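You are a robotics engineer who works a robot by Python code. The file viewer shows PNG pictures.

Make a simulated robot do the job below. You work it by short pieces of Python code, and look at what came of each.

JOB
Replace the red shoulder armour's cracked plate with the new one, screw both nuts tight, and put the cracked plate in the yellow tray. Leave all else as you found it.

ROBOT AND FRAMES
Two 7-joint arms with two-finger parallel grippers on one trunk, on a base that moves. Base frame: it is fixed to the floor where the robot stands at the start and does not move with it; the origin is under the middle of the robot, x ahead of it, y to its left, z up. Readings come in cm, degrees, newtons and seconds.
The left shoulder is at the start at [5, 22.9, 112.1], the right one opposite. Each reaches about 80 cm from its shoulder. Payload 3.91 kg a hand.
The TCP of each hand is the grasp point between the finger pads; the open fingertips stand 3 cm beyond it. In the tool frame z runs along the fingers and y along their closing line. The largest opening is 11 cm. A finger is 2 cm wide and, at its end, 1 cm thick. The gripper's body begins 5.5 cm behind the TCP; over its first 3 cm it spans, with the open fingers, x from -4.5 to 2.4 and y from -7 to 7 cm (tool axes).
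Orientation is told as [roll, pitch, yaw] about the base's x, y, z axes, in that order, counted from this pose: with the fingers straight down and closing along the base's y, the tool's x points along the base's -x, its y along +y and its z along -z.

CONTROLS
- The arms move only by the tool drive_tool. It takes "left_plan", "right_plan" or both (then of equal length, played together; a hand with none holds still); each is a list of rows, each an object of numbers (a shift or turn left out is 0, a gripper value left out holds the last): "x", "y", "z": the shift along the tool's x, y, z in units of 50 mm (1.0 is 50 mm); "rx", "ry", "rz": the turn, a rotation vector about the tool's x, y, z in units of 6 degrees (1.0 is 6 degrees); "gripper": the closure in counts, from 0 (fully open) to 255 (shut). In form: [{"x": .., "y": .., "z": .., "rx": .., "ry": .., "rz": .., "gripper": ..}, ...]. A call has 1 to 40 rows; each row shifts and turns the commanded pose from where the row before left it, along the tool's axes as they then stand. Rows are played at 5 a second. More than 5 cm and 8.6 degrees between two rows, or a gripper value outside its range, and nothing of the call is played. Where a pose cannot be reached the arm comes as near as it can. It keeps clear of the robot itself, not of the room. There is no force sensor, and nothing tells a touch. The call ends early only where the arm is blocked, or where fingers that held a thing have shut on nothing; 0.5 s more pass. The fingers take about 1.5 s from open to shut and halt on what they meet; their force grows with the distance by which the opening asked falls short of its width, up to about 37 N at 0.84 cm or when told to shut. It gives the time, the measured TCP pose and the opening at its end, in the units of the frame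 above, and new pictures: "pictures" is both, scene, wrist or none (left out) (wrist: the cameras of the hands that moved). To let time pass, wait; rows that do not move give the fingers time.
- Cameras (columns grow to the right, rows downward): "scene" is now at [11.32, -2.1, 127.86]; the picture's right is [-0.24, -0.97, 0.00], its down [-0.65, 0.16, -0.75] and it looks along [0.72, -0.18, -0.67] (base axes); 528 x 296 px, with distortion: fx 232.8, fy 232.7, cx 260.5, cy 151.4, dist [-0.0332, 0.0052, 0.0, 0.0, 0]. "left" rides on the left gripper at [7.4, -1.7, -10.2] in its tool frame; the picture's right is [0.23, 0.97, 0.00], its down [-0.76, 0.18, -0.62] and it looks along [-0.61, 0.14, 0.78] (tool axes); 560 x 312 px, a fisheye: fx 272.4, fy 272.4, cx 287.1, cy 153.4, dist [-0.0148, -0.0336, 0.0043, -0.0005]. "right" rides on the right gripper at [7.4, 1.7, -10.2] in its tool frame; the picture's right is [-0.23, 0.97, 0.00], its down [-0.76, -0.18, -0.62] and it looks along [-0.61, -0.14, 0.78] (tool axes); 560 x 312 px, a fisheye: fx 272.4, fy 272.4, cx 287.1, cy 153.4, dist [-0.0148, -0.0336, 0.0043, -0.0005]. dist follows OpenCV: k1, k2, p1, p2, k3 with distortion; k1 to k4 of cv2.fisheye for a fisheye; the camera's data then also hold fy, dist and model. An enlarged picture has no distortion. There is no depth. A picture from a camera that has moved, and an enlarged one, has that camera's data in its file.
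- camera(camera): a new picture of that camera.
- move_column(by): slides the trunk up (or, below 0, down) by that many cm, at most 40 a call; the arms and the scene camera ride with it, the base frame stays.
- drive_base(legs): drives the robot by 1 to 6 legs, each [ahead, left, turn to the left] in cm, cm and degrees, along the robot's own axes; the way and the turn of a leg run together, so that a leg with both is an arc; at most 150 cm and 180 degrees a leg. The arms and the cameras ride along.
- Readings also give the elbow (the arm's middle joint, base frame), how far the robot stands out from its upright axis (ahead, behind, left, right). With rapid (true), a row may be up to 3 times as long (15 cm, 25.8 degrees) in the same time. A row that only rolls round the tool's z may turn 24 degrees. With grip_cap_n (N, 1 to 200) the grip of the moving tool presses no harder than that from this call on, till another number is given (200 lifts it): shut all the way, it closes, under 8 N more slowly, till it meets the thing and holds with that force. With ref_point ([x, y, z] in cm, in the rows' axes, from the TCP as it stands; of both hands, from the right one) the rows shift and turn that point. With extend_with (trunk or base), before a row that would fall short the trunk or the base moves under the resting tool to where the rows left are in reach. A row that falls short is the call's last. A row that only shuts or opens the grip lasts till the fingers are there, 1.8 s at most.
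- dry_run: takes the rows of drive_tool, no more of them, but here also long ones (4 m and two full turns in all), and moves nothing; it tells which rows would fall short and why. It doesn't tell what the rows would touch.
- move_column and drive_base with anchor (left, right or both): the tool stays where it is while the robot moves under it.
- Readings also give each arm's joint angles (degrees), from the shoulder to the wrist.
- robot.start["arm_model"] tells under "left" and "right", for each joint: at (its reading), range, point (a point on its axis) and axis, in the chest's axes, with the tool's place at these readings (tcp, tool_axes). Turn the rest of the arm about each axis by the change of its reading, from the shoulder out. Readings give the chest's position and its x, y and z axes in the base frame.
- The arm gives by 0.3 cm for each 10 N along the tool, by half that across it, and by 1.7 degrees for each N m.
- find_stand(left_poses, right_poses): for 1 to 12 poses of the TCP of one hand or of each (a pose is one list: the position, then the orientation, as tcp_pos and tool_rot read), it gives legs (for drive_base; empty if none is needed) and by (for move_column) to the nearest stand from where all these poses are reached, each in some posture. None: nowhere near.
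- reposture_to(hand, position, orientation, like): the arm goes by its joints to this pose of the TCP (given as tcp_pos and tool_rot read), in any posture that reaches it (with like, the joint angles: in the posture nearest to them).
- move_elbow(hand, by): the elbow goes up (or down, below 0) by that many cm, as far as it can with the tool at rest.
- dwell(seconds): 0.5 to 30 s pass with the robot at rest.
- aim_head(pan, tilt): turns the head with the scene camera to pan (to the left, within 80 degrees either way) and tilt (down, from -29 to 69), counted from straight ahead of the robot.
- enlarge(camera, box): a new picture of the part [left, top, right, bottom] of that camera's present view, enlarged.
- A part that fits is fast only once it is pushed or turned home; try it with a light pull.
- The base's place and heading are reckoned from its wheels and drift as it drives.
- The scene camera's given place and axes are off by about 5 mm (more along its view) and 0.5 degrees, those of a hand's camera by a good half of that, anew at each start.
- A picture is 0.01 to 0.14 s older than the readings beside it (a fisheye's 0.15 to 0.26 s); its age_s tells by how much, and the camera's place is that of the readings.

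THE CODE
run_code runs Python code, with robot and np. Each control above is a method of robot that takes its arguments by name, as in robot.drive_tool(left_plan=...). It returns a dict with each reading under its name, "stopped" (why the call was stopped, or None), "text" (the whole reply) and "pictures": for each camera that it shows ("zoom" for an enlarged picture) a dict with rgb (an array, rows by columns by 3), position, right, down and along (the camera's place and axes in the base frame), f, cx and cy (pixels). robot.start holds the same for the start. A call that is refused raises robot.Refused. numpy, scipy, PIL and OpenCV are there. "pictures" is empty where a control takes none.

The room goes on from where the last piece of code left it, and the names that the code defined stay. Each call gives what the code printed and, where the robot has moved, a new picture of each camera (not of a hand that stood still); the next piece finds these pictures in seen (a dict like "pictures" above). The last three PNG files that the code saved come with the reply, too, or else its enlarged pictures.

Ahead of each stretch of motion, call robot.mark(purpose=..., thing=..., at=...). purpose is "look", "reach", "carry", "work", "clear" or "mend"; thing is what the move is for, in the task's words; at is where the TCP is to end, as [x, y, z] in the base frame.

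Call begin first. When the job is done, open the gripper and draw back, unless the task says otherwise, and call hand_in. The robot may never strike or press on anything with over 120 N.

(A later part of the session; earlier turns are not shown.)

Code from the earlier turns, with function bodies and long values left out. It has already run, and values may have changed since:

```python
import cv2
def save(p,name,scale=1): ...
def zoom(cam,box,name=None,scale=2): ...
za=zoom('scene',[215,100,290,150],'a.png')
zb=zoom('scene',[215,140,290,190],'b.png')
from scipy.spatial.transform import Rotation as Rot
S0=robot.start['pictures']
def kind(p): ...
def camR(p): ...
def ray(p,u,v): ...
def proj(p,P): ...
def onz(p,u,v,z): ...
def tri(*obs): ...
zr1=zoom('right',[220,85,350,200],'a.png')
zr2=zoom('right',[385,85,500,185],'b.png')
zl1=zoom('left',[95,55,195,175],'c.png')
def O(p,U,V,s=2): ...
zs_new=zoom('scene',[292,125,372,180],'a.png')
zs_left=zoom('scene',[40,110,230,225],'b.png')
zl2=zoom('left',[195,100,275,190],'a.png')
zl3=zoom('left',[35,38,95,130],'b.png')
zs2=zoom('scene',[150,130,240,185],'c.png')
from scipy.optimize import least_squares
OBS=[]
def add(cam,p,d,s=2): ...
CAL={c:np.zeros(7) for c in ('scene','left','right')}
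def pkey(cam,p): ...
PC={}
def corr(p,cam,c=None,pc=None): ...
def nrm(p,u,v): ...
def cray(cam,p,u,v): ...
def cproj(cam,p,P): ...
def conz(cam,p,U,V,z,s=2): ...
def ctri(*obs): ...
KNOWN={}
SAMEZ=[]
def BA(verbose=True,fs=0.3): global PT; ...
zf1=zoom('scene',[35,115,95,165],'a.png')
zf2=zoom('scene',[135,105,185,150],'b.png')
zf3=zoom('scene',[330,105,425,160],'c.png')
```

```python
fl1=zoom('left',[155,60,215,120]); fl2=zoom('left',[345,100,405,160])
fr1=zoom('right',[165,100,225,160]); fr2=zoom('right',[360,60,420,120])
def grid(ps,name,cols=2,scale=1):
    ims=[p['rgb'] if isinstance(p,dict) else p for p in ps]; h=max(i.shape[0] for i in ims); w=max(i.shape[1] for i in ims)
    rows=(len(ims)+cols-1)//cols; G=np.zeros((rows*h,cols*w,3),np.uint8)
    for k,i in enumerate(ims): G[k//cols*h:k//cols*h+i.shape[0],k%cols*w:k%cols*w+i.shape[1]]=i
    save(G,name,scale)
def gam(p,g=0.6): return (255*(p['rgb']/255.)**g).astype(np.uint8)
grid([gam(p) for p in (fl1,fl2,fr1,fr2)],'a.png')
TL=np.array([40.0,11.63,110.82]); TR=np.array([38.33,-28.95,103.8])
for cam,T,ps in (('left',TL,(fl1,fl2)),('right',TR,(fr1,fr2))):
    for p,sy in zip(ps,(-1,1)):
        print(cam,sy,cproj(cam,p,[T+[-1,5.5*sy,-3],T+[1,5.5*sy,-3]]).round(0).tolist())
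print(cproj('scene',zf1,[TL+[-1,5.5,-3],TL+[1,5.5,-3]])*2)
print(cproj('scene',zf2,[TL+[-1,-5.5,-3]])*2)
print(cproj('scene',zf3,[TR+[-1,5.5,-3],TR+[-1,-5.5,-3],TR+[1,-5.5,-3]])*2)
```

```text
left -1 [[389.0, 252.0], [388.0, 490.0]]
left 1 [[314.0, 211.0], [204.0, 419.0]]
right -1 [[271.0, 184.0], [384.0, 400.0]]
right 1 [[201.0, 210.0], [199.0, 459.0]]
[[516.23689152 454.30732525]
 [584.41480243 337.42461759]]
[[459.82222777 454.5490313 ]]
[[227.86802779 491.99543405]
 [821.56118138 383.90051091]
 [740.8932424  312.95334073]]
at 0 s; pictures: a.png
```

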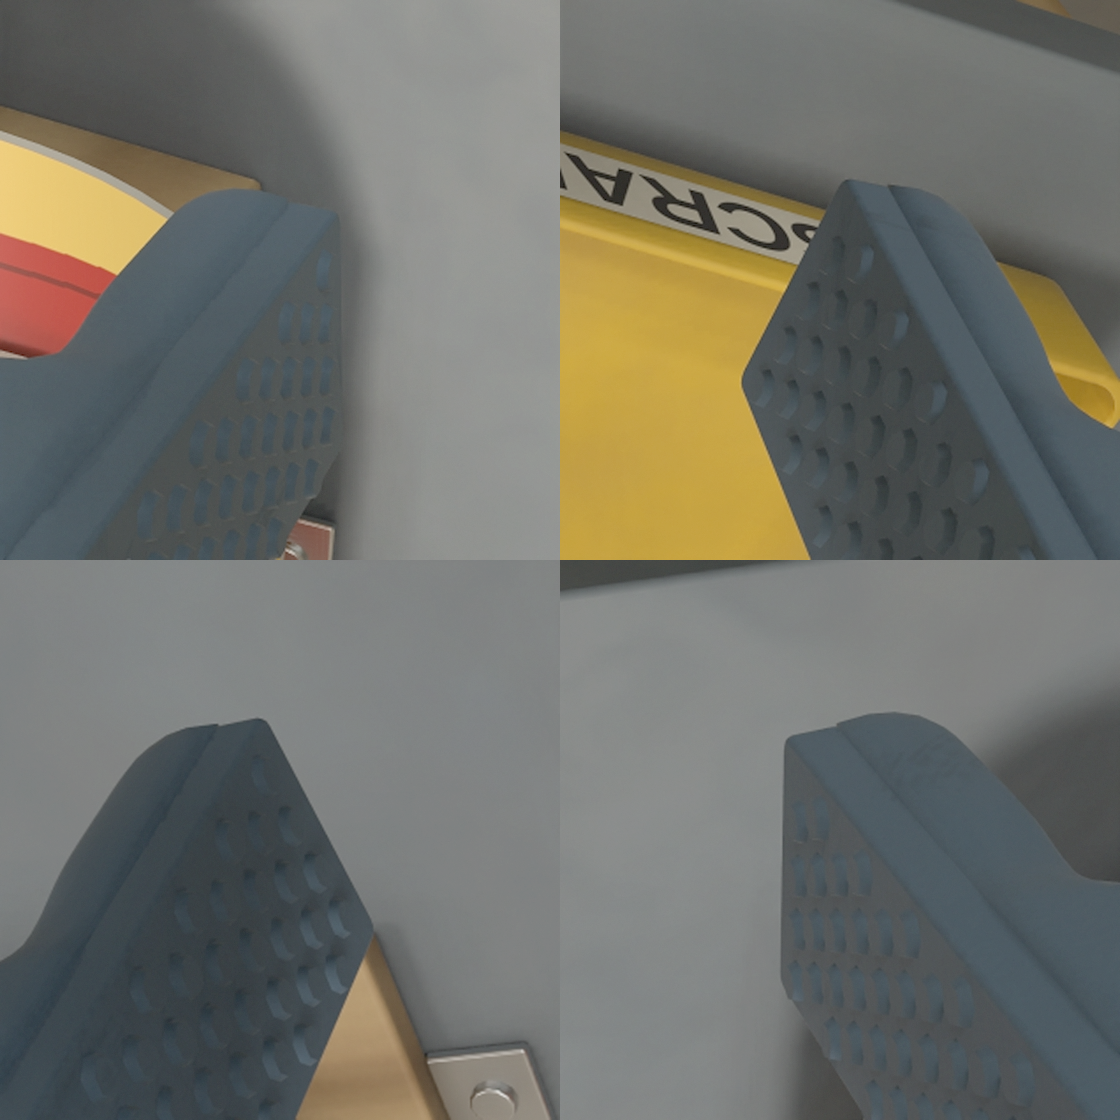

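```python
add('left',fl1,{'fL-n':(339,212),'fL-f':(342,447)},1); add('left',fl2,{'fL+n':(287,180),'fL+f':(180,383)},1)
add('right',fr1,{'fR-n':(264,157),'fR-f':(375,371)},1); add('right',fr2,{'fR+n':(226,177),'fR+f':(221,424)},1)
add('scene',zf1,{'fL+n':(537,469),'fL+f':(601,357)}); add('scene',zf2,{'fL-n':(490,467)}); add('scene',zf3,{'fR+n':(234,503),'fR-n':(832,392),'fR-f':(755,324)})
for h,T in (('L',TL),('R',TR)):
    for s,sy in (('-',-1),('+',1)):
        for e,sx in (('n',-1),('f',1)): KNOWN['f'+h+s+e]=(T+[0.98*sx,5.55*sy,-3],0.08)
BA()
for z in (91.5,92,92.5,93,93.5,94): print(z,conz('scene',za,460,274,z),conz('scene',za,433,143,z))
zs3=zoom('scene',[340,130,500,215],'a.png')
zs4=zoom('scene',[215,85,315,141],'b.png')
```

```text
scene [-0.85 -0.21  1.4  -0.12 -0.17  0.13 -0.01] sd [0.13 0.12 0.11 0.18 0.15 0.11 0.18]
left [ 0.2   0.16 -0.33 -0.18  0.11  0.25  0.01] sd [0.08 0.08 0.11 0.17 0.14 0.11 0.26]
right [-0.17  0.18  0.16 -0.09  0.09 -0.25 -0.03] sd [0.09 0.08 0.11 0.17 0.17 0.12 0.27]
l1tfl [49.15 -8.33 89.8 ] sd [0.09 0.05 0.11] [0.02 0.   0.02]
l1tfr [49.01 -9.39 89.83] sd [0.09 0.05 0.11] [0.01 0.01 0.01]
l1bfl [48.75 -8.24 88.14] sd [0.1  0.05 0.12] [0.03 0.05 0.02]
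l1tbl [51.41 -8.49 89.3 ] sd [0.1  0.05 0.12] [0.03 0.03 0.02]
l2tfl [53.06 -8.66 90.47] sd [0.12 0.06 0.14] [0.02 0.02]
l2tfr [52.92 -9.75 90.47] sd [0.12 0.06 0.14] [0.03 0.03]
baseFL [52.23 -3.72 80.16] sd [0.13 0.06 0.17] [0.04 0.03 0.02]
crackR [ 54.35 -11.79  88.58] sd [0.13 0.07 0.15] [0.02 0.02]
crackRe [ 52.23 -12.47  88.34] sd [0.12 0.07 0.14] [0. 0.]
nh1 [ 55.88 -32.97  84.37] sd [0.13 0.11 0.15] [0.01 0.02 0.02]
nh2 [ 61.39 -33.54  84.4 ] sd [0.16 0.12 0.16] [0.03 0.03 0.  ]
ntfl [ 46.69 -31.48  86.07] sd [0.1  0.09 0.12] [0.01 0.03 0.03]
ntfr [ 46.56 -32.53  86.05] sd [0.1  0.09 0.12] [0.01 0.03 0.03]
ntbl [ 48.96 -31.67  85.51] sd [0.11 0.09 0.13] [0.   0.02 0.02]
nBL [ 63.79 -26.28  80.43] sd [0.17 0.1  0.18] [0.02 0.03 0.01]
nFL [ 51.48 -24.99  80.36] sd [0.12 0.08 0.15] [0.01 0.03 0.02]
nredFL [ 50.98 -25.71  81.33] sd [0.12 0.08 0.15] [0.01 0.01 0.01]
nredBL [ 64.11 -27.1   81.36] sd [0.17 0.1  0.18] [0.01 0.02 0.03]
brk1 [ 55.35 -43.74  80.37] sd [0.16 0.17 0.18] [0.02 0.04 0.01]
brk2 [ 57.66 -43.99  80.36] sd [0.17 0.18 0.19] [0.   0.02 0.02]
sqBL [70.66  7.82 82.02] sd [0.3  0.09 0.27] [0.01 0.01]
sqBR [71.35  6.07 81.96] sd [0.29 0.09 0.26] [0.01 0.01]
sqFR [69.48  5.44 82.08] sd [0.27 0.08 0.25] [0. 0.]
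sqFL [68.87  7.22 82.06] sd [0.28 0.09 0.26] [0.02 0.02]
ring [58.28  7.5  81.43] sd [0.19 0.07 0.21] [0.02 0.02]
xF_tl [65.37  5.77 82.15] sd [0.24 0.08 0.23] [0.01 0.01]
xF_tr [65.81  4.41 82.17] sd [0.24 0.08 0.23] [0.03 0.03]
xF_bl [65.41  5.78 80.16] sd [0.2  0.08 0.19] [0.01 0.01]
xL_bf [67.77 10.74 80.15] sd [0.22 0.09 0.19] [0.01 0.01]
xL_tf [67.65 10.76 82.2 ] sd [0.28 0.09 0.26] [0. 0.]
xR_tf [70.96  2.03 81.99] sd [0.27 0.08 0.25] [0.01 0.01]
xR_tb [72.4   2.52 81.92] sd [0.29 0.08 0.26] [0.01 0.01]
fL-n [ 39.02   6.05 107.83] sd [0.05 0.05 0.06] [0.01 0.  ]
fL-f [ 40.97   6.05 107.82] sd [0.06 0.05 0.07] [0.01]
fL+n [ 39.03  17.19 107.81] sd [0.06 0.06 0.06] [0.01 0.01]
fL+f [ 40.97  17.19 107.79] sd [0.06 0.06 0.06] [0.02 0.02]
fR-n [ 37.35 -34.5  100.8 ] sd [0.05 0.06 0.06] [0.01 0.01]
fR-f [ 39.29 -34.51 100.8 ] sd [0.06 0.06 0.06] [0.01 0.01]
fR+n [ 37.35 -23.38 100.8 ] sd [0.05 0.05 0.06] [0.01 0.01]
fR+f [ 39.3  -23.38 100.8 ] sd [0.06 0.06 0.07] [0.]
rms 0.019 max pose corr [0.01 0.01 0.01 0.03 0.01 0.02]
91.5 [ 63.08 -10.22  91.5 ] [ 68.58 -10.67  91.5 ]
92 [ 62.37 -10.09  92.  ] [ 67.79 -10.55  92.  ]
92.5 [61.66 -9.97 92.5 ] [ 67.01 -10.42  92.5 ]
93 [60.96 -9.85 93.  ] [ 66.22 -10.29  93.  ]
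93.5 [60.25 -9.73 93.5 ] [ 65.44 -10.16  93.5 ]
94 [59.54 -9.61 94.  ] [ 64.65 -10.03  94.  ]
at 0 s; pictures: a.png, b.png
```

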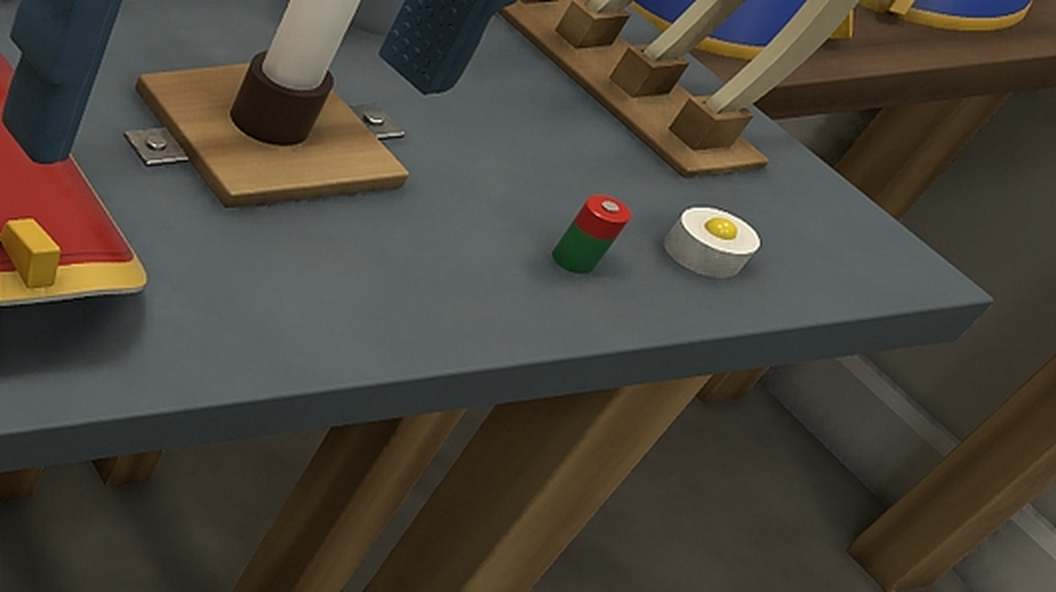

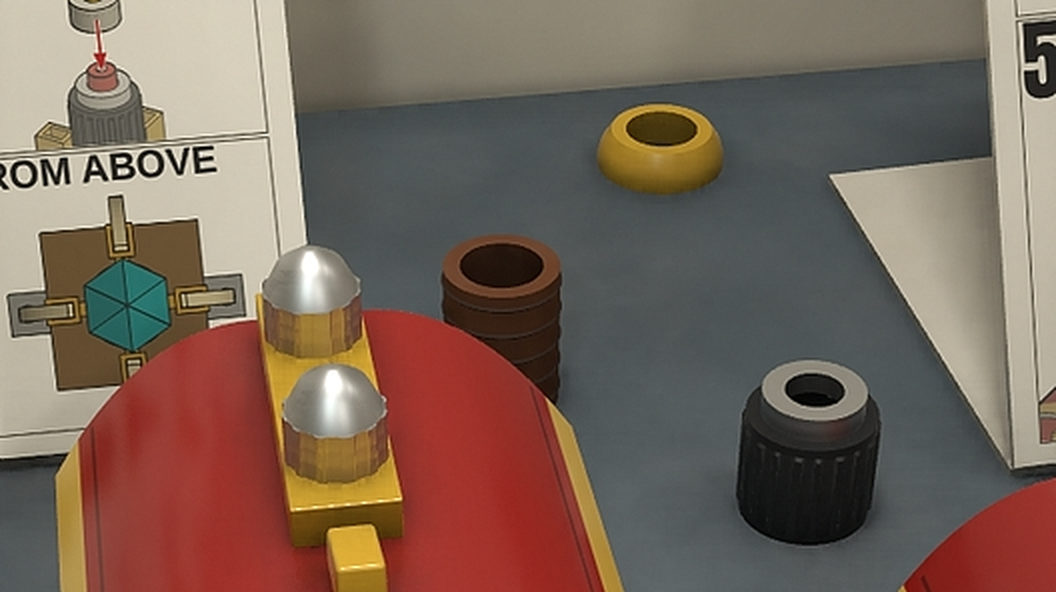

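```python
ZT=80.15
for z in (90.2,90.4,90.6,90.8): 
    a=conz('scene',za,409,392,z);b=conz('scene',za,537,383,z);c=conz('scene',za,371,152,z); print(z,a,b,c,(b+c)/2)
for z in (89,89.2,89.4): print(conz('scene',za,413,436,z),conz('scene',za,538,425,z))
for z in (91,91.1,91.2): print('lug3',conz('scene',za,462,459,z),conz('scene',za,516,455,z),conz('scene',za,451,413,z-.52))
def topmap(cam,p,z,name,xr=(35,100),yr=(-85,45),k=9):
    xs=np.arange(xr[1],xr[0],-1/k); ys=np.arange(yr[1],yr[0],-1/k)
    X,Y=np.meshgrid(xs,ys,indexing='ij'); uv=cproj(cam,p,np.c_[X.ravel(),Y.ravel(),np.full(X.size,z)]).astype(np.float32)
    im=cv2.remap(p['rgb'],uv[:,0].reshape(X.shape),uv[:,1].reshape(X.shape),cv2.INTER_CUBIC)
    for x in range(40,xr[1],10): cv2.line(im,(0,int((xr[1]-x)*k)),(im.shape[1],int((xr[1]-x)*k)),(0,255,255),1); cv2.putText(im,str(x),(2,int((xr[1]-x)*k)),0,.5,(255,255,255))
    for y in range(-80,yr[1],10): cv2.line(im,(int((yr[1]-y)*k),0),(int((yr[1]-y)*k),im.shape[0]),(0,255,255),1); cv2.putText(im,str(y),(int((yr[1]-y)*k),im.shape[0]-4),0,.5,(255,255,255))
    save(im,name)
topmap('scene',S0['scene'],ZT,'a.png')
print('edge',conz('scene',zs3,0,434,ZT),conz('scene',zs3,990,299,ZT),conz('scene',zs_left,1050,503,ZT),conz('scene',zs_left,400,590,ZT))
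print('battery',conz('scene',zs3,575,260,ZT),'wood',conz('scene',zs3,227,207,ZT),conz('scene',zs3,404,186,ZT))
print('tray bottom',conz('scene',zs_left,140,529,ZT),conz('scene',zs_left,620,470,ZT))
for z in (83.5,84,84.5,85): print([conz('scene',zs_left,*q,z) for q in ((78,474),(590,416),(297,135),(660,102))])
zsh=zoom('left',[0,115,85,255]); save(np.rot90(zsh['rgb'],2).copy(),'b.png',2)
```

```text
90.2 [60.77 -8.54 90.2 ] [ 60.39 -11.35  90.2 ] [70.6  -9.44 90.2 ] [ 65.495 -10.395  90.2  ]
90.4 [60.51 -8.5  90.4 ] [ 60.13 -11.3   90.4 ] [70.28 -9.4  90.4 ] [ 65.205 -10.35   90.4  ]
90.6 [60.25 -8.46 90.6 ] [ 59.87 -11.25  90.6 ] [69.97 -9.36 90.6 ] [ 64.92  -10.305  90.6  ]
90.8 [59.98 -8.43 90.8 ] [ 59.61 -11.19  90.8 ] [69.66 -9.31 90.8 ] [ 64.635 -10.25   90.8  ]
[60.72 -8.55 89.  ] [ 60.42 -11.35  89.  ]
[60.47 -8.52 89.2 ] [ 60.17 -11.3   89.2 ]
[60.21 -8.48 89.4 ] [ 59.91 -11.25  89.4 ]
lug3 [57.18 -9.04 91.  ] [ 57.03 -10.16  91.  ] [59.44 -9.23 90.48]
lug3 [57.05 -9.02 91.1 ] [ 56.91 -10.14  91.1 ] [59.31 -9.21 90.58]
lug3 [56.93 -9.   91.2 ] [ 56.78 -10.12  91.2 ] [59.18 -9.19 90.68]
edge [ 42.79 -29.41  80.15] [ 38.89 -74.28  80.15] [45.03 -3.47 80.15] [47.62 25.36 80.15]
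battery [ 45.23 -58.8   80.15] wood [ 52.02 -45.91  80.15] [ 51.23 -54.78  80.15]
tray bottom [54.   37.88 80.15] [52.01 16.49 80.15]
[array([54.97, 38.93, 83.5 ]), array([52.78, 16.89, 83.5 ]), array([79.98, 36.82, 83.5 ]), array([78.04, 15.58, 83.5 ])]
[array([54.49, 38.46, 84.  ]), array([52.32, 16.67, 84.  ]), array([79.21, 36.38, 84.  ]), array([77.29, 15.38, 84.  ])]
[array([54. , 38. , 84.5]), array([51.86, 16.46, 84.5 ]), array([78.44, 35.94, 84.5 ]), array([76.54, 15.19, 84.5 ])]
[array([53.52, 37.53, 85.  ]), array([51.4 , 16.25, 85.  ]), array([77.67, 35.5 , 85.  ]), array([75.79, 14.99, 85.  ])]
at 0 s; pictures: a.png, b.png
```

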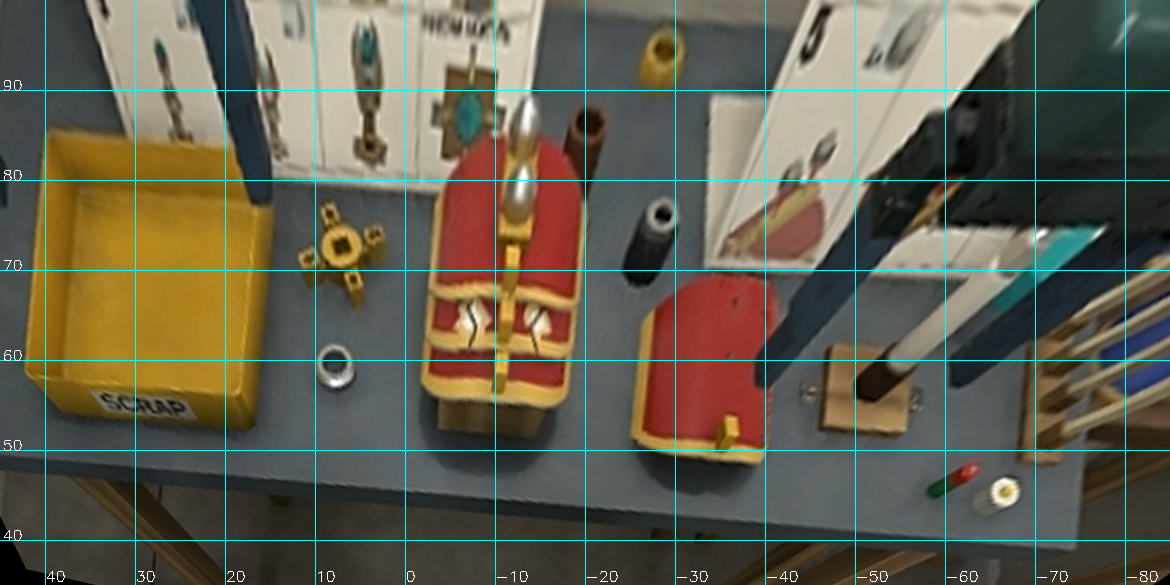

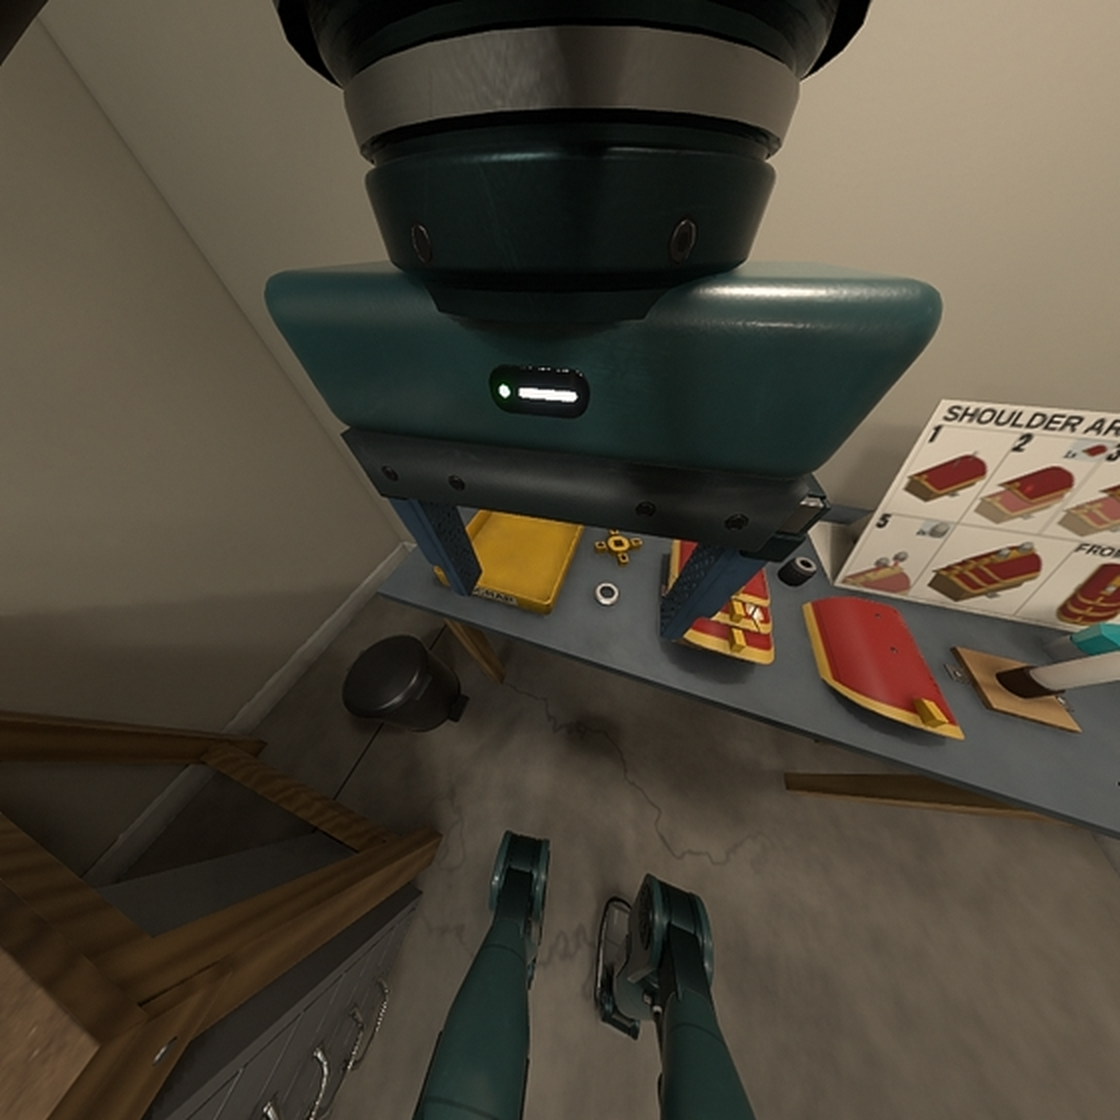

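```python
Lp=[[65,-10.3,93,0,0,-5],[65,-10.3,100,0,0,-5],[51.5,8,83.5,0,0,60],[54.2,-9.3,92,0,0,-5],[57.5,27.3,88,0,0,-5],[47.8,-32.1,87.6,0,0,-6],[47.8,-32.1,98,0,0,-6]]
Rp=[[67.8,-10.5,94,0,0,-5],[67.8,-10.5,100,0,0,-90],[67.8,-10.5,94,0,0,-180],[46,-47,83.5,0,0,-5],[58,-9.7,93,0,0,-5]]
r=robot.find_stand(left_poses=Lp,right_poses=Rp); print(r['text'])
o,d=cray('scene',*O(zf3,748,55)); b=conz('scene',zf3,575,430,81.3); print(b, o+d*np.linalg.norm((b-o)[:2])/np.linalg.norm(d[:2]))
r=robot.dry_run(right_plan=[{'x':-2,'y':3,'z':1},{'rz':10}]); print(r)
```

```text
legs: [[22.5, -15.0, 0.0]]
by: 10.0
[ 56.02 -50.64  81.3 ] [ 55.99106989 -50.66552688  93.72803168]
{'stopped': None, 'text': 'right hand would fall short: row 1, 2 (row 1: joint 1, 2 at its end (1 is at the shoulder); short by 0.8 cm and 0.0 degrees; another posture of the arm reaches the last pose; with extend_with the robot looks for a place from which the rows are in reach)', 'right hand would fall short': 'row 1, 2 (row 1: joint 1, 2 at its end (1 is at the shoulder); short by 0.8 cm and 0.0 degrees; another posture of the arm reaches the last pose; with extend_with the robot looks for a place from which the rows are in reach)', 'pictures': {}}
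at 0 s; pictures: scene
```

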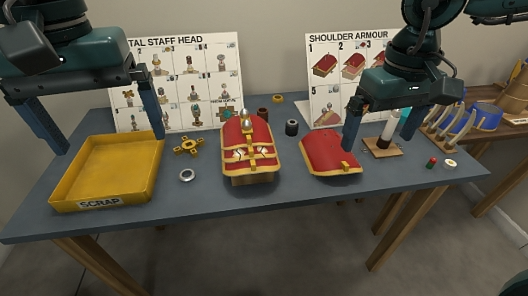

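```python
AM=robot.start['arm_model']
R0T=np.diag([-1.,1,-1])
def Rof(rpy): return Rot.from_euler('xyz',rpy,degrees=True).as_matrix()@R0T
def rpyof(R): return Rot.from_matrix(R@R0T).as_euler('xyz',degrees=True)
def fk(h,q,full=False):
    m=AM[h]; R=np.eye(3); t=np.zeros(3); pts=[];axs=[]
    for i in range(7):
        a=np.array(m['axis'][i]); a=a/np.linalg.norm(a); p=np.array(m['point'][i]); pts.append(R@p+t); axs.append(R@a)
        Ri=cv2.Rodrigues(a*np.radians(q[i]-m['at'][i]))[0]; t=t+R@(p-Ri@p); R=R@Ri
    P=R@np.array(m['tcp'])+t; RR=R@np.array(m['tool_axes']).T
    return (P,RR,np.array(pts),np.array(axs)) if full else (P,RR)
def ik(h,P,R,q0,it=60,mid=0.0):
    q=np.array(q0,float); rg=np.array(AM[h]['range'])
    for k in range(it):
        p,r,pts,axs=fk(h,q,True); e=np.r_[(P-p)/20,Rot.from_matrix(R@r.T).as_rotvec()]
        J=np.r_[np.cross(axs,p-pts).T/20,axs.T]; Ji=J.T@np.linalg.inv(J@J.T+1e-3*np.eye(6))
        u=(q-rg.mean(1))/(np.ptp(rg,axis=1)/2); u[6]=0
        dq=Ji@e+(mid if k<it-8 else 0)*(np.eye(7)-Ji@J)@(-u**5); dq*=min(1,0.25/max(1e-9,abs(dq).max()))
        q=q+np.degrees(dq); q[:6]=np.clip(q[:6],rg[:6,0],rg[:6,1])
    p,r,pts,_=fk(h,q,True); return q,np.linalg.norm(P-p),pts[3]
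q0={'left':np.array(AM['left']['at']),'right':np.array(AM['right']['at'])}
for ch in ([20,-13,112.1],[20,-13,122],[22.5,-15,122]):
    print('chest',ch)
    for h,ps in (('left',Lp),('right',Rp)):
        for p in ps:
            q,e,el=ik(h,np.array(p[:3])-ch,Rof([0,0,-5]),q0[h],120,0.5); print(h,p[:3],q.round(0),round(e,2),(el+ch).round(0))
```

```text
chest [20, -13, 112.1]
left [65, -10.3, 93] [  98.   18. -101.   93.  -82.   82. -111.] 0.0 [ 55.  18. 116.]
left [65, -10.3, 100] [ 108.   18. -101.   92.  -73.   85. -113.] 0.0 [ 54.  17. 121.]
left [51.5, 8, 83.5] [  73.   60.  -93.  132. -108.   82. -112.] 0.0 [ 41.  36. 107.]
left [54.2, -9.3, 92] [ 100.   23. -102.  118.  -86.   79.  -92.] 0.0 [ 54.  20. 117.]
left [57.5, 27.3, 88] [  66.   83.  -74.  113.  -96.   84. -155.] 0.0 [ 31.  40. 110.]
left [47.8, -32.1, 87.6] [ 88. -21. -99.  84. -91.  82. -80.] 0.0 [ 53.  -3. 111.]
left [47.8, -32.1, 98] [109. -20. -95.  84. -71.  81. -83.] 0.0 [ 52.  -3. 121.]
right [67.8, -10.5, 94] [ -66.  147.   67.   90.  -70.   70. -102.] 17.69 [ 50. -51. 122.]
right [67.8, -10.5, 100] [ -66.  147.   72.   87.  -66.   78. -104.] 16.45 [ 50. -51. 123.]
right [67.8, -10.5, 94] [ -66.  147.   67.   90.  -70.   70. -102.] 17.69 [ 50. -51. 122.]
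right [46, -47, 83.5] [  -6.   97.  -22.  138. -106.   66. -125.] 0.0 [ 27. -67. 115.]
right [58, -9.7, 93] [-66. 147.  70. 107. -75.  68. -84.] 14.44 [ 50. -51. 122.]
chest [20, -13, 122]
left [65, -10.3, 93] [  84.   17. -101.   90.  -96.   78. -111.] 0.0 [ 55.  17. 119.]
left [65, -10.3, 100] [  94.   18. -101.   93.  -86.   80. -111.] 0.0 [ 55.  18. 124.]
left [51.5, 8, 83.5] [  55.   56.  -92.  122. -124.   75. -114.] 0.0 [ 40.  35. 111.]
left [54.2, -9.3, 92] [  83.   22. -104.  114. -103.   78.  -91.] 0.0 [ 54.  20. 118.]
left [57.5, 27.3, 88] [  51.   77.  -74.  106. -104.   71. -155.] 0.0 [ 32.  40. 117.]
left [47.8, -32.1, 87.6] [  69.  -20. -102.   77. -108.   82.  -84.] 0.0 [ 51.  -3. 112.]
left [47.8, -32.1, 98] [ 89. -21. -99.  84. -90.  82. -80.] 0.0 [ 53.  -3. 121.]
right [67.8, -10.5, 94] [-66. 147.  58.  92. -75.  58. -99.] 21.8 [ 50. -51. 132.]
right [67.8, -10.5, 100] [ -66.  147.   63.   91.  -72.   65. -101.] 18.99 [ 50. -51. 132.]
right [67.8, -10.5, 94] [-66. 147.  58.  92. -75.  58. -99.] 21.8 [ 50. -51. 132.]
right [46, -47, 83.5] [ -63.  119.    7.  127. -123.   37. -102.] 0.0 [ 40. -63. 127.]
right [58, -9.7, 93] [-66. 147.  60. 109. -86.  57. -79.] 19.23 [ 50. -51. 132.]
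chest [22.5, -15, 122]
left [65, -10.3, 93] [  84.   22. -101.   98.  -97.   78. -107.] 0.0 [ 57.  18. 119.]
left [65, -10.3, 100] [  95.   23. -101.  101.  -87.   80. -107.] 0.0 [ 57.  18. 124.]
left [51.5, 8, 83.5] [  49.   62.  -88.  127. -127.   75. -116.] 0.0 [ 40.  34. 111.]
left [54.2, -9.3, 92] [  82.   27. -104.  121. -106.   78.  -88.] 0.0 [ 56.  20. 118.]
left [57.5, 27.3, 88] [  42.   83.  -67.  109. -104.   69. -157.] 0.0 [ 32.  38. 118.]
left [47.8, -32.1, 87.6] [  70.  -17. -104.   86. -109.   82.  -78.] 0.0 [ 55.  -3. 112.]
left [47.8, -32.1, 98] [ 91. -18. -99.  92. -90.  80. -74.] 0.0 [ 56.  -4. 122.]
right [67.8, -10.5, 94] [-66. 147.  59.  95. -78.  58. -93.] 22.4 [ 53. -53. 132.]
right [67.8, -10.5, 100] [-66. 147.  65.  94. -73.  65. -95.] 19.6 [ 53. -53. 132.]
right [67.8, -10.5, 94] [-66. 147.  59.  95. -78.  58. -93.] 22.4 [ 53. -53. 132.]
right [46, -47, 83.5] [ -66.  119.    8.  132. -132.   40.  -92.] 0.04 [ 42. -65. 126.]
right [58, -9.7, 93] [-66. 147.  61. 112. -88.  57. -72.] 20.57 [ 53. -53. 132.]
at 0 s; pictures: none, as the robot has not moved
```

```python
q,e,el=ik('right',np.array([39,-17,104-112.1]),Rof([0,0,-5]),[100,45,-90,105,-75,90,-120],120,0.5); print(q.round(0),e,el)
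robot.mark(purpose='reach',thing='red shoulder armour',at=[39,-17,104])
r=robot.reposture_to(hand='right',position=[39,-17,104],orientation=[0,0,-5],like=[float(x) for x in q]); print(r['text'])
```

```text
[ 116.   46. -100.  115.  -70.   91. -108.] 1.0658141036401503e-14 [ 25.71262999 -43.93539732   9.67185799]
time_s: 4.9
left_tcp_pos: [40.06, 11.69, 110.86]
left_tool_rot: [0.0, 0.0, 0.0]
left_finger_gap: 11.03
left_joint angles: [104.7, 33.3, -74.7, 103.6, -71.6, 109.2, -104.8]
left_elbow: [31.13, 38.56, 119.48]
right_tcp_pos: [38.98, -17.02, 103.93]
right_tool_rot: [-0.2, 0.2, -4.9]
right_finger_gap: 11.01
right_joint angles: [112.2, 46.4, -95.2, 114.7, -71.5, 93.7, -106.9]
right_elbow: [26.11, -43.96, 120.35]
trunk travel left (down, up): [-34.1, 16.2]
robot x, y, heading: [-0.17, -0.05, -0.2]
stands out: [44.5, 29.5, 44.8, 50.1]
chest position: [0.04, -0.05, 112.04]
chest axes: [[1.0, 0.0, 0.0], [0.0, 1.0, -0.0001], [0.0, 0.0001, 1.0]]
head pan, tilt: [-14.1, 41.8]
at 5 s; pictures: scene, right
```

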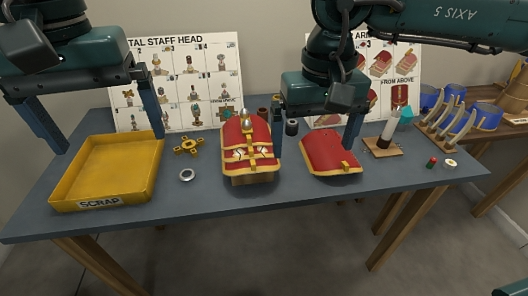

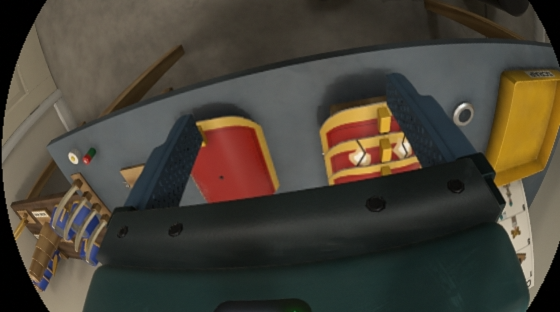

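```python
z=zoom('scene',[350,45,440,125],'a.png')
zr3=zoom('right',[310,90,420,190],'b.png')
zr4=zoom('right',[185,105,290,210],'c.png')
print({k:v for k,v in zr3.items() if k!='rgb'})
for n in ('l1tfl','l1tfr','l2tfl','l2tfr','crackR','crackRe'): print(n,cproj('right',zr3,PT[n])*2+.5)
for n in ('nh1','nFL','nredFL','nBL'): print(n,cproj('right',zr4,PT[n])*2+.5)
```

```text
{'position': array([ 31.92, -14.63, 114.17]), 'right': array([ 0.3088,  0.9511, -0.0012]), 'down': array([ 0.7453, -0.2411,  0.6216]), 'along': array([ 0.591 , -0.1929, -0.7833]), 'f': 1211.4, 'cx': -102.5, 'cy': 347.8, 'age_s': 0.244}
l1tfl [[792.60944961 348.45082041]]
l1tfr [[697.42058826 364.63485214]]
l2tfl [[801.44186801 648.63298872]]
l2tfr [[709.68078727 661.17376355]]
crackR [[521.9826265  691.28254297]]
crackRe [[444.22568103 571.36205259]]
nh1 [[431.03816065 745.30966801]]
nFL [[842.42054258 228.3448637 ]]
nredFL [[777.9179623  249.40044421]]
nBL [[1026.7908224   820.91314264]]
at 5 s; pictures: a.png, b.png, c.png
```

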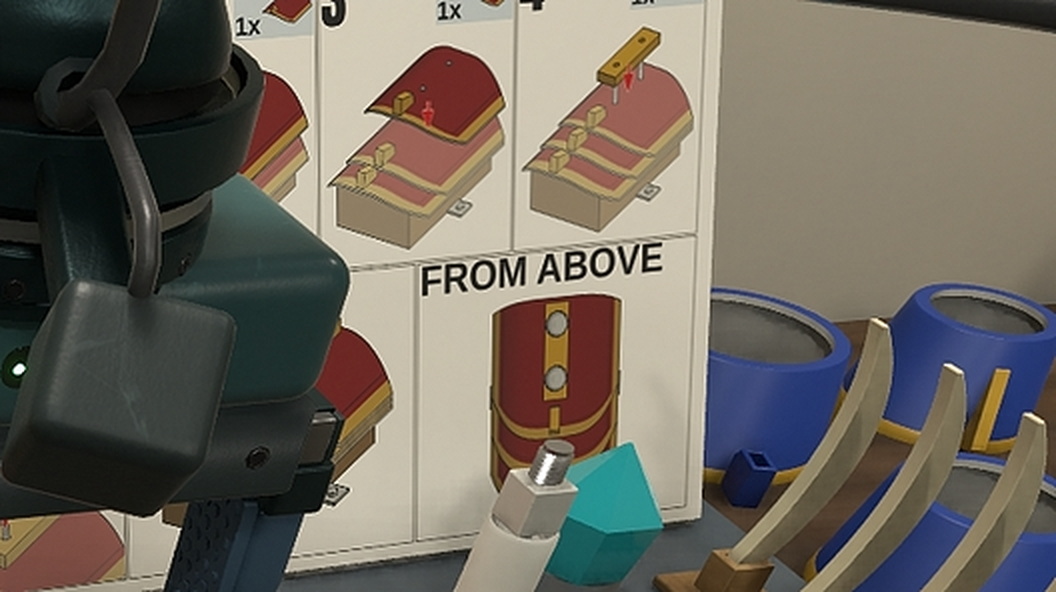

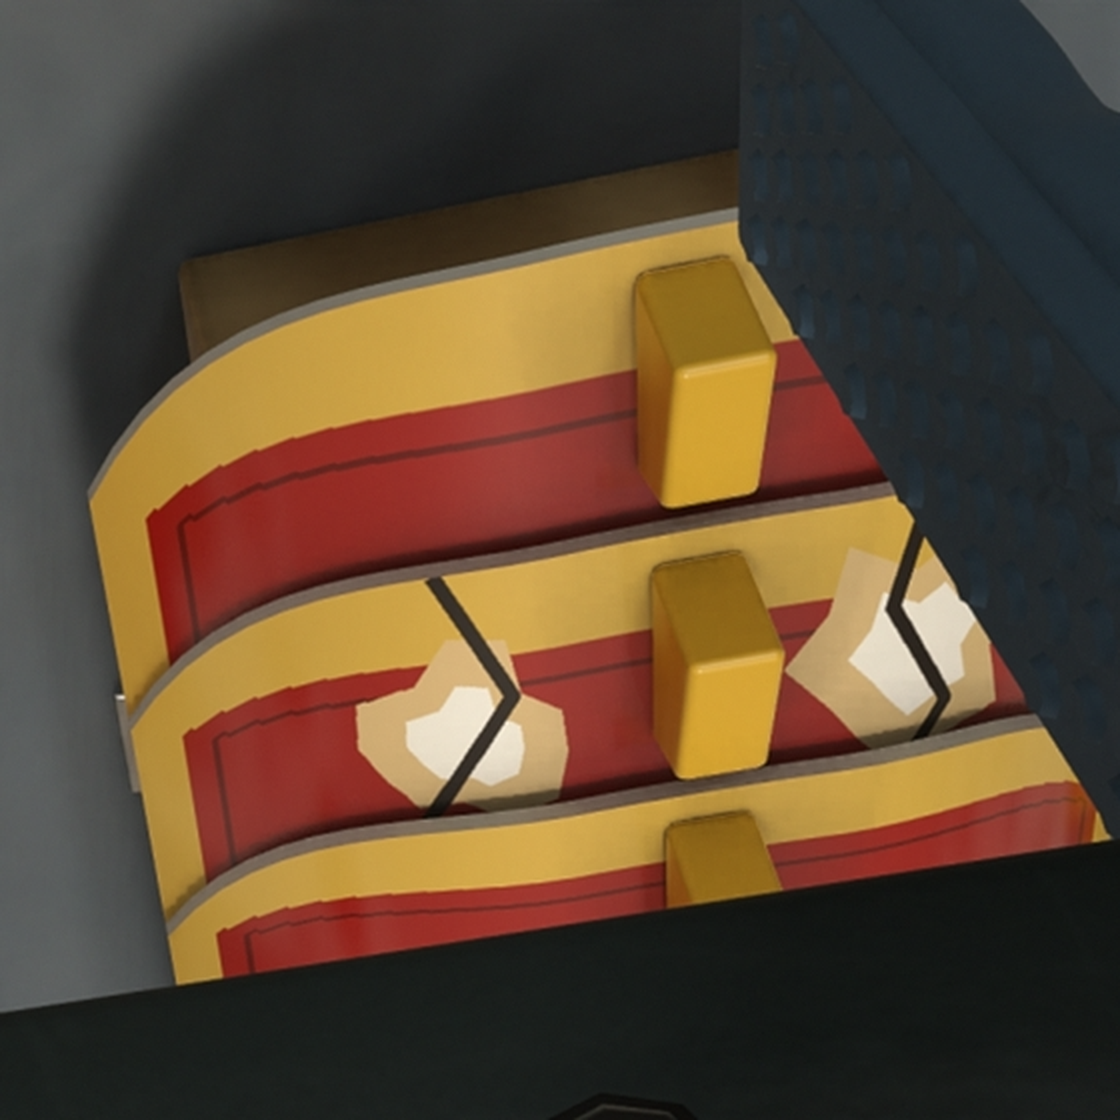

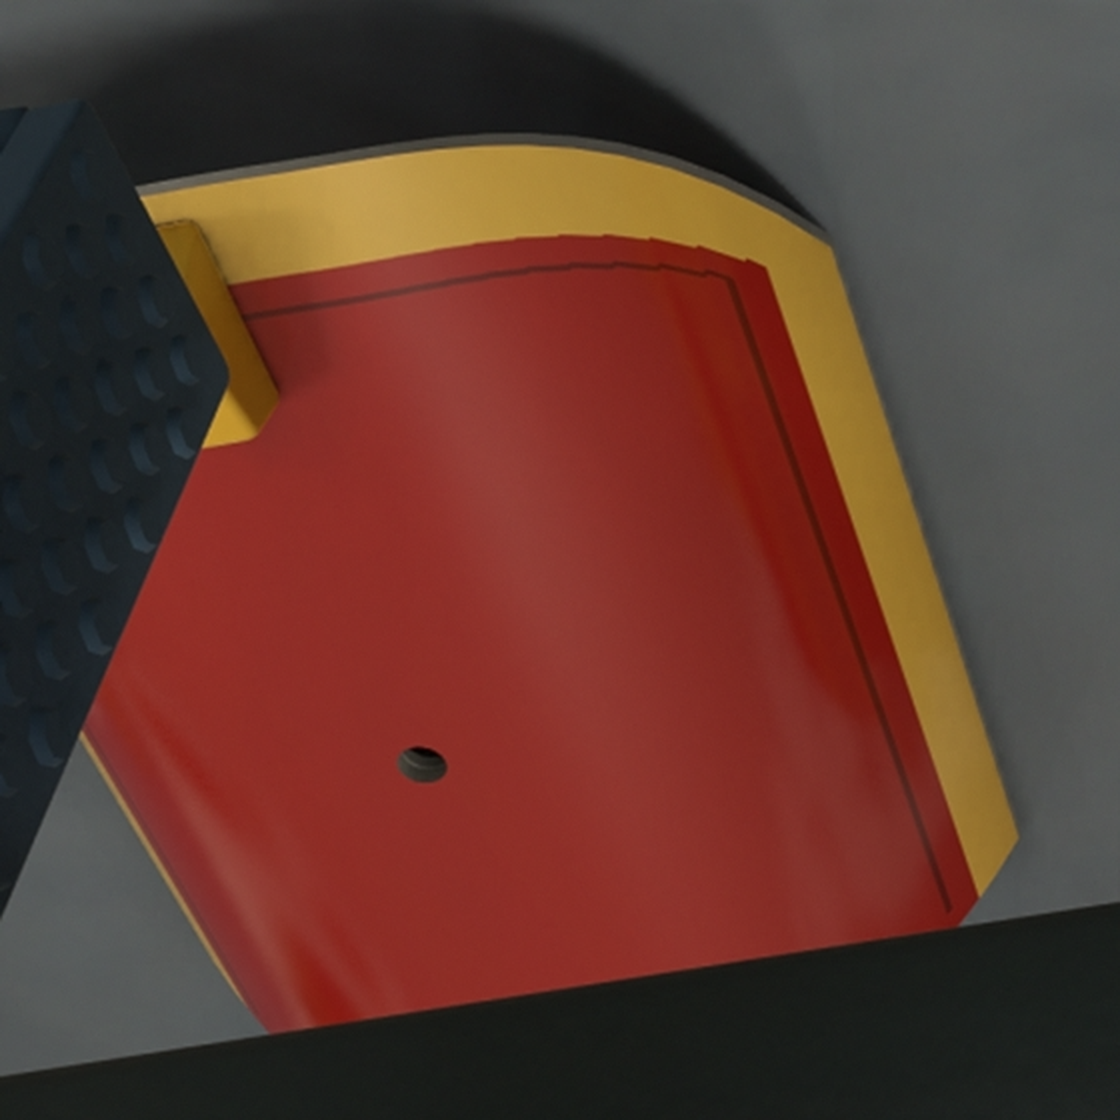

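```python
add('right',zr3,{'l1tfl':(773,356),'l1tfr':(679,372),'l1tbl':(757,494),'l1bfl':(728,255),'l2tfl':(782,654),'l2tfr':(692,665),'crackR':(511,697),'crackRe':(433,579),'baseFR':(183,260),'p1redFR':(146,517),'p2redFR':(183,736),'p3redFR':(217,934),'crackL':(897,607),'crackL2':(943,694)})
add('right',zr4,{'nh1':(422,764),'nFL':(833,250),'nredFL':(767,268),'nBL':(1019,837),'nredBL':(978,897),'ntbl':(256,438)})
add('scene',zb,{'baseFR':(778,487),'p1redFR':(831,286),'p2redFR':(795,147),'p3redFR':(768,27),'crackL':(386,178),'crackL2':(340,131)})
add('left',zl1,{'baseFR':(445,177)})
robot.mark(purpose='reach',thing='red shoulder armour',at=[57,-5.3,110.8])
r=robot.drive_base(legs=[[17,-17,0]]); print(r['text'])
```

```text
time_s: 7.3
left_tcp_pos: [57.49, -6.04, 110.94]
left_tool_rot: [-0.1, 0.1, -0.2]
left_finger_gap: 11.03
left_joint angles: [104.7, 33.3, -74.7, 103.6, -71.6, 109.2, -104.8]
left_elbow: [48.55, 20.84, 119.51]
right_tcp_pos: [56.35, -34.57, 104.06]
right_tool_rot: [0.0, 0.2, -5.3]
right_finger_gap: 11.01
right_joint angles: [112.2, 46.5, -95.1, 114.7, -71.4, 93.8, -106.9]
right_elbow: [43.21, -61.49, 120.44]
trunk travel left (down, up): [-34.0, 16.3]
robot x, y, heading: [17.28, -17.41, -0.3]
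stands out: [44.5, 29.5, 44.8, 50.1]
chest position: [17.31, -17.53, 112.09]
chest axes: [[1.0, -0.0044, -0.0002], [0.0044, 1.0, 0.0003], [0.0002, -0.0003, 1.0]]
head pan, tilt: [-14.1, 41.8]
at 7 s; pictures: scene, right, left
```

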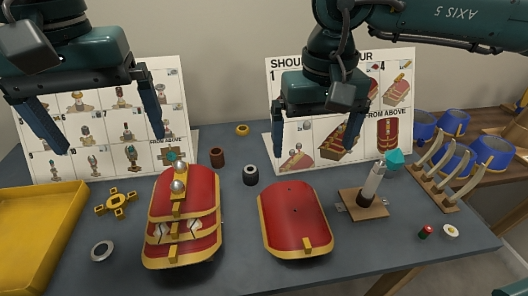

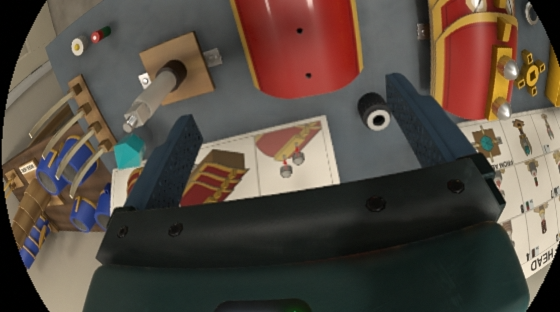

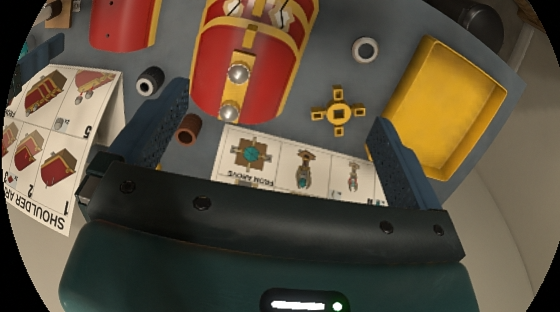

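```python
RD=r
S1=dict(seen)
bl1=zoom('left',[185,5,310,130],'a.png')
br1=zoom('right',[440,10,530,125],'b.png')
bs1=zoom('scene',[135,155,235,225],'c.png')
bs2=zoom('scene',[130,205,235,275]); bs3=zoom('scene',[245,178,365,262]); bs4=zoom('scene',[70,180,160,265])
bl2=zoom('left',[300,30,390,140]); bl3=zoom('left',[80,0,170,60]); br2=zoom('right',[200,0,370,105])
for z in (bl1,br1,bs1): print(z['f'],z['cx'],z['cy'],z['position'])
```

```text
989.4 455.2 645.4 [ 49.94  -7.7  121.09]
525.5 -335.6 575.2 [ 49.12 -32.51 114.17]
971.7 582.5 -15.2 [ 28.67 -19.7  127.77]
at 7 s; pictures: a.png, b.png, c.png
```

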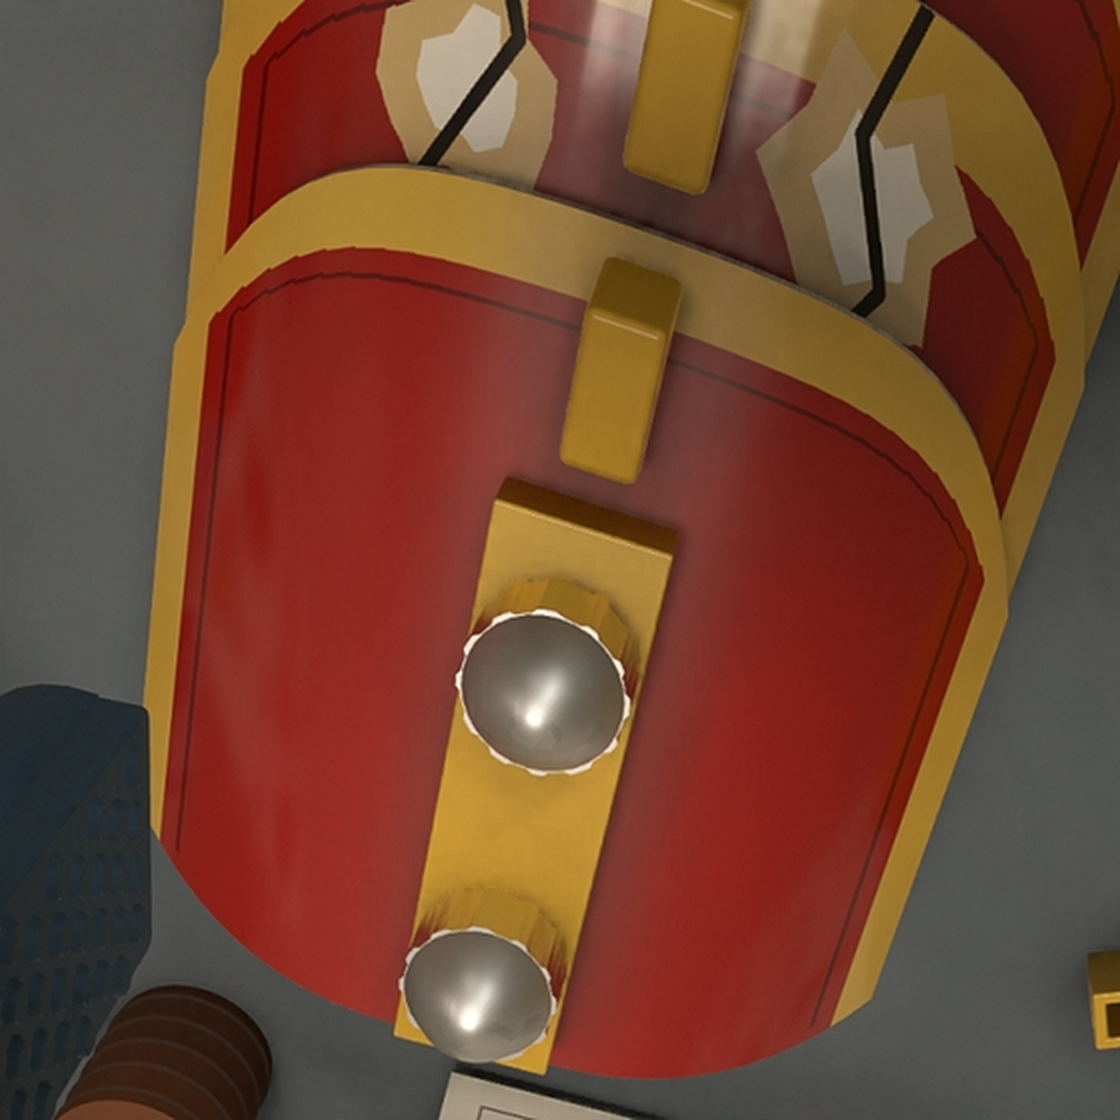

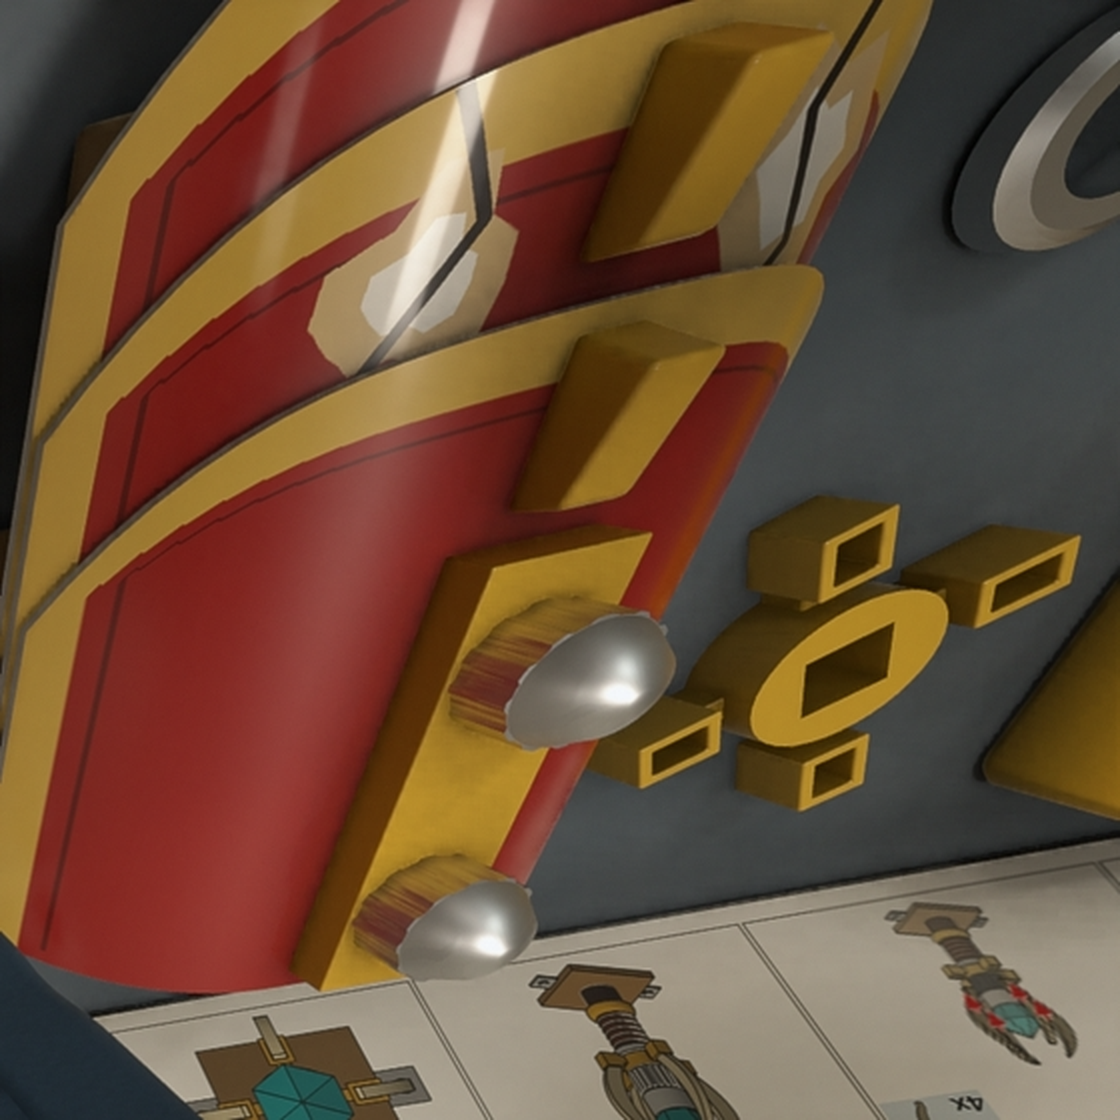

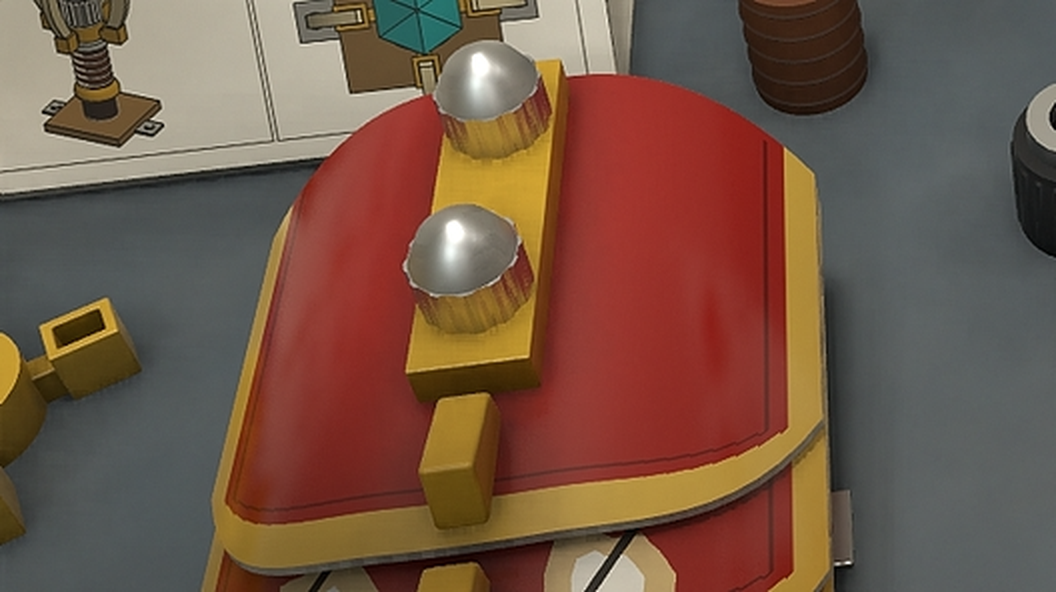

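```python
grid([bs2,bs3],'a.png',1,2); save(bl2,'b.png',2); save(br2,'c.png',2)
```

```text
at 7 s; pictures: a.png, b.png, c.png
```

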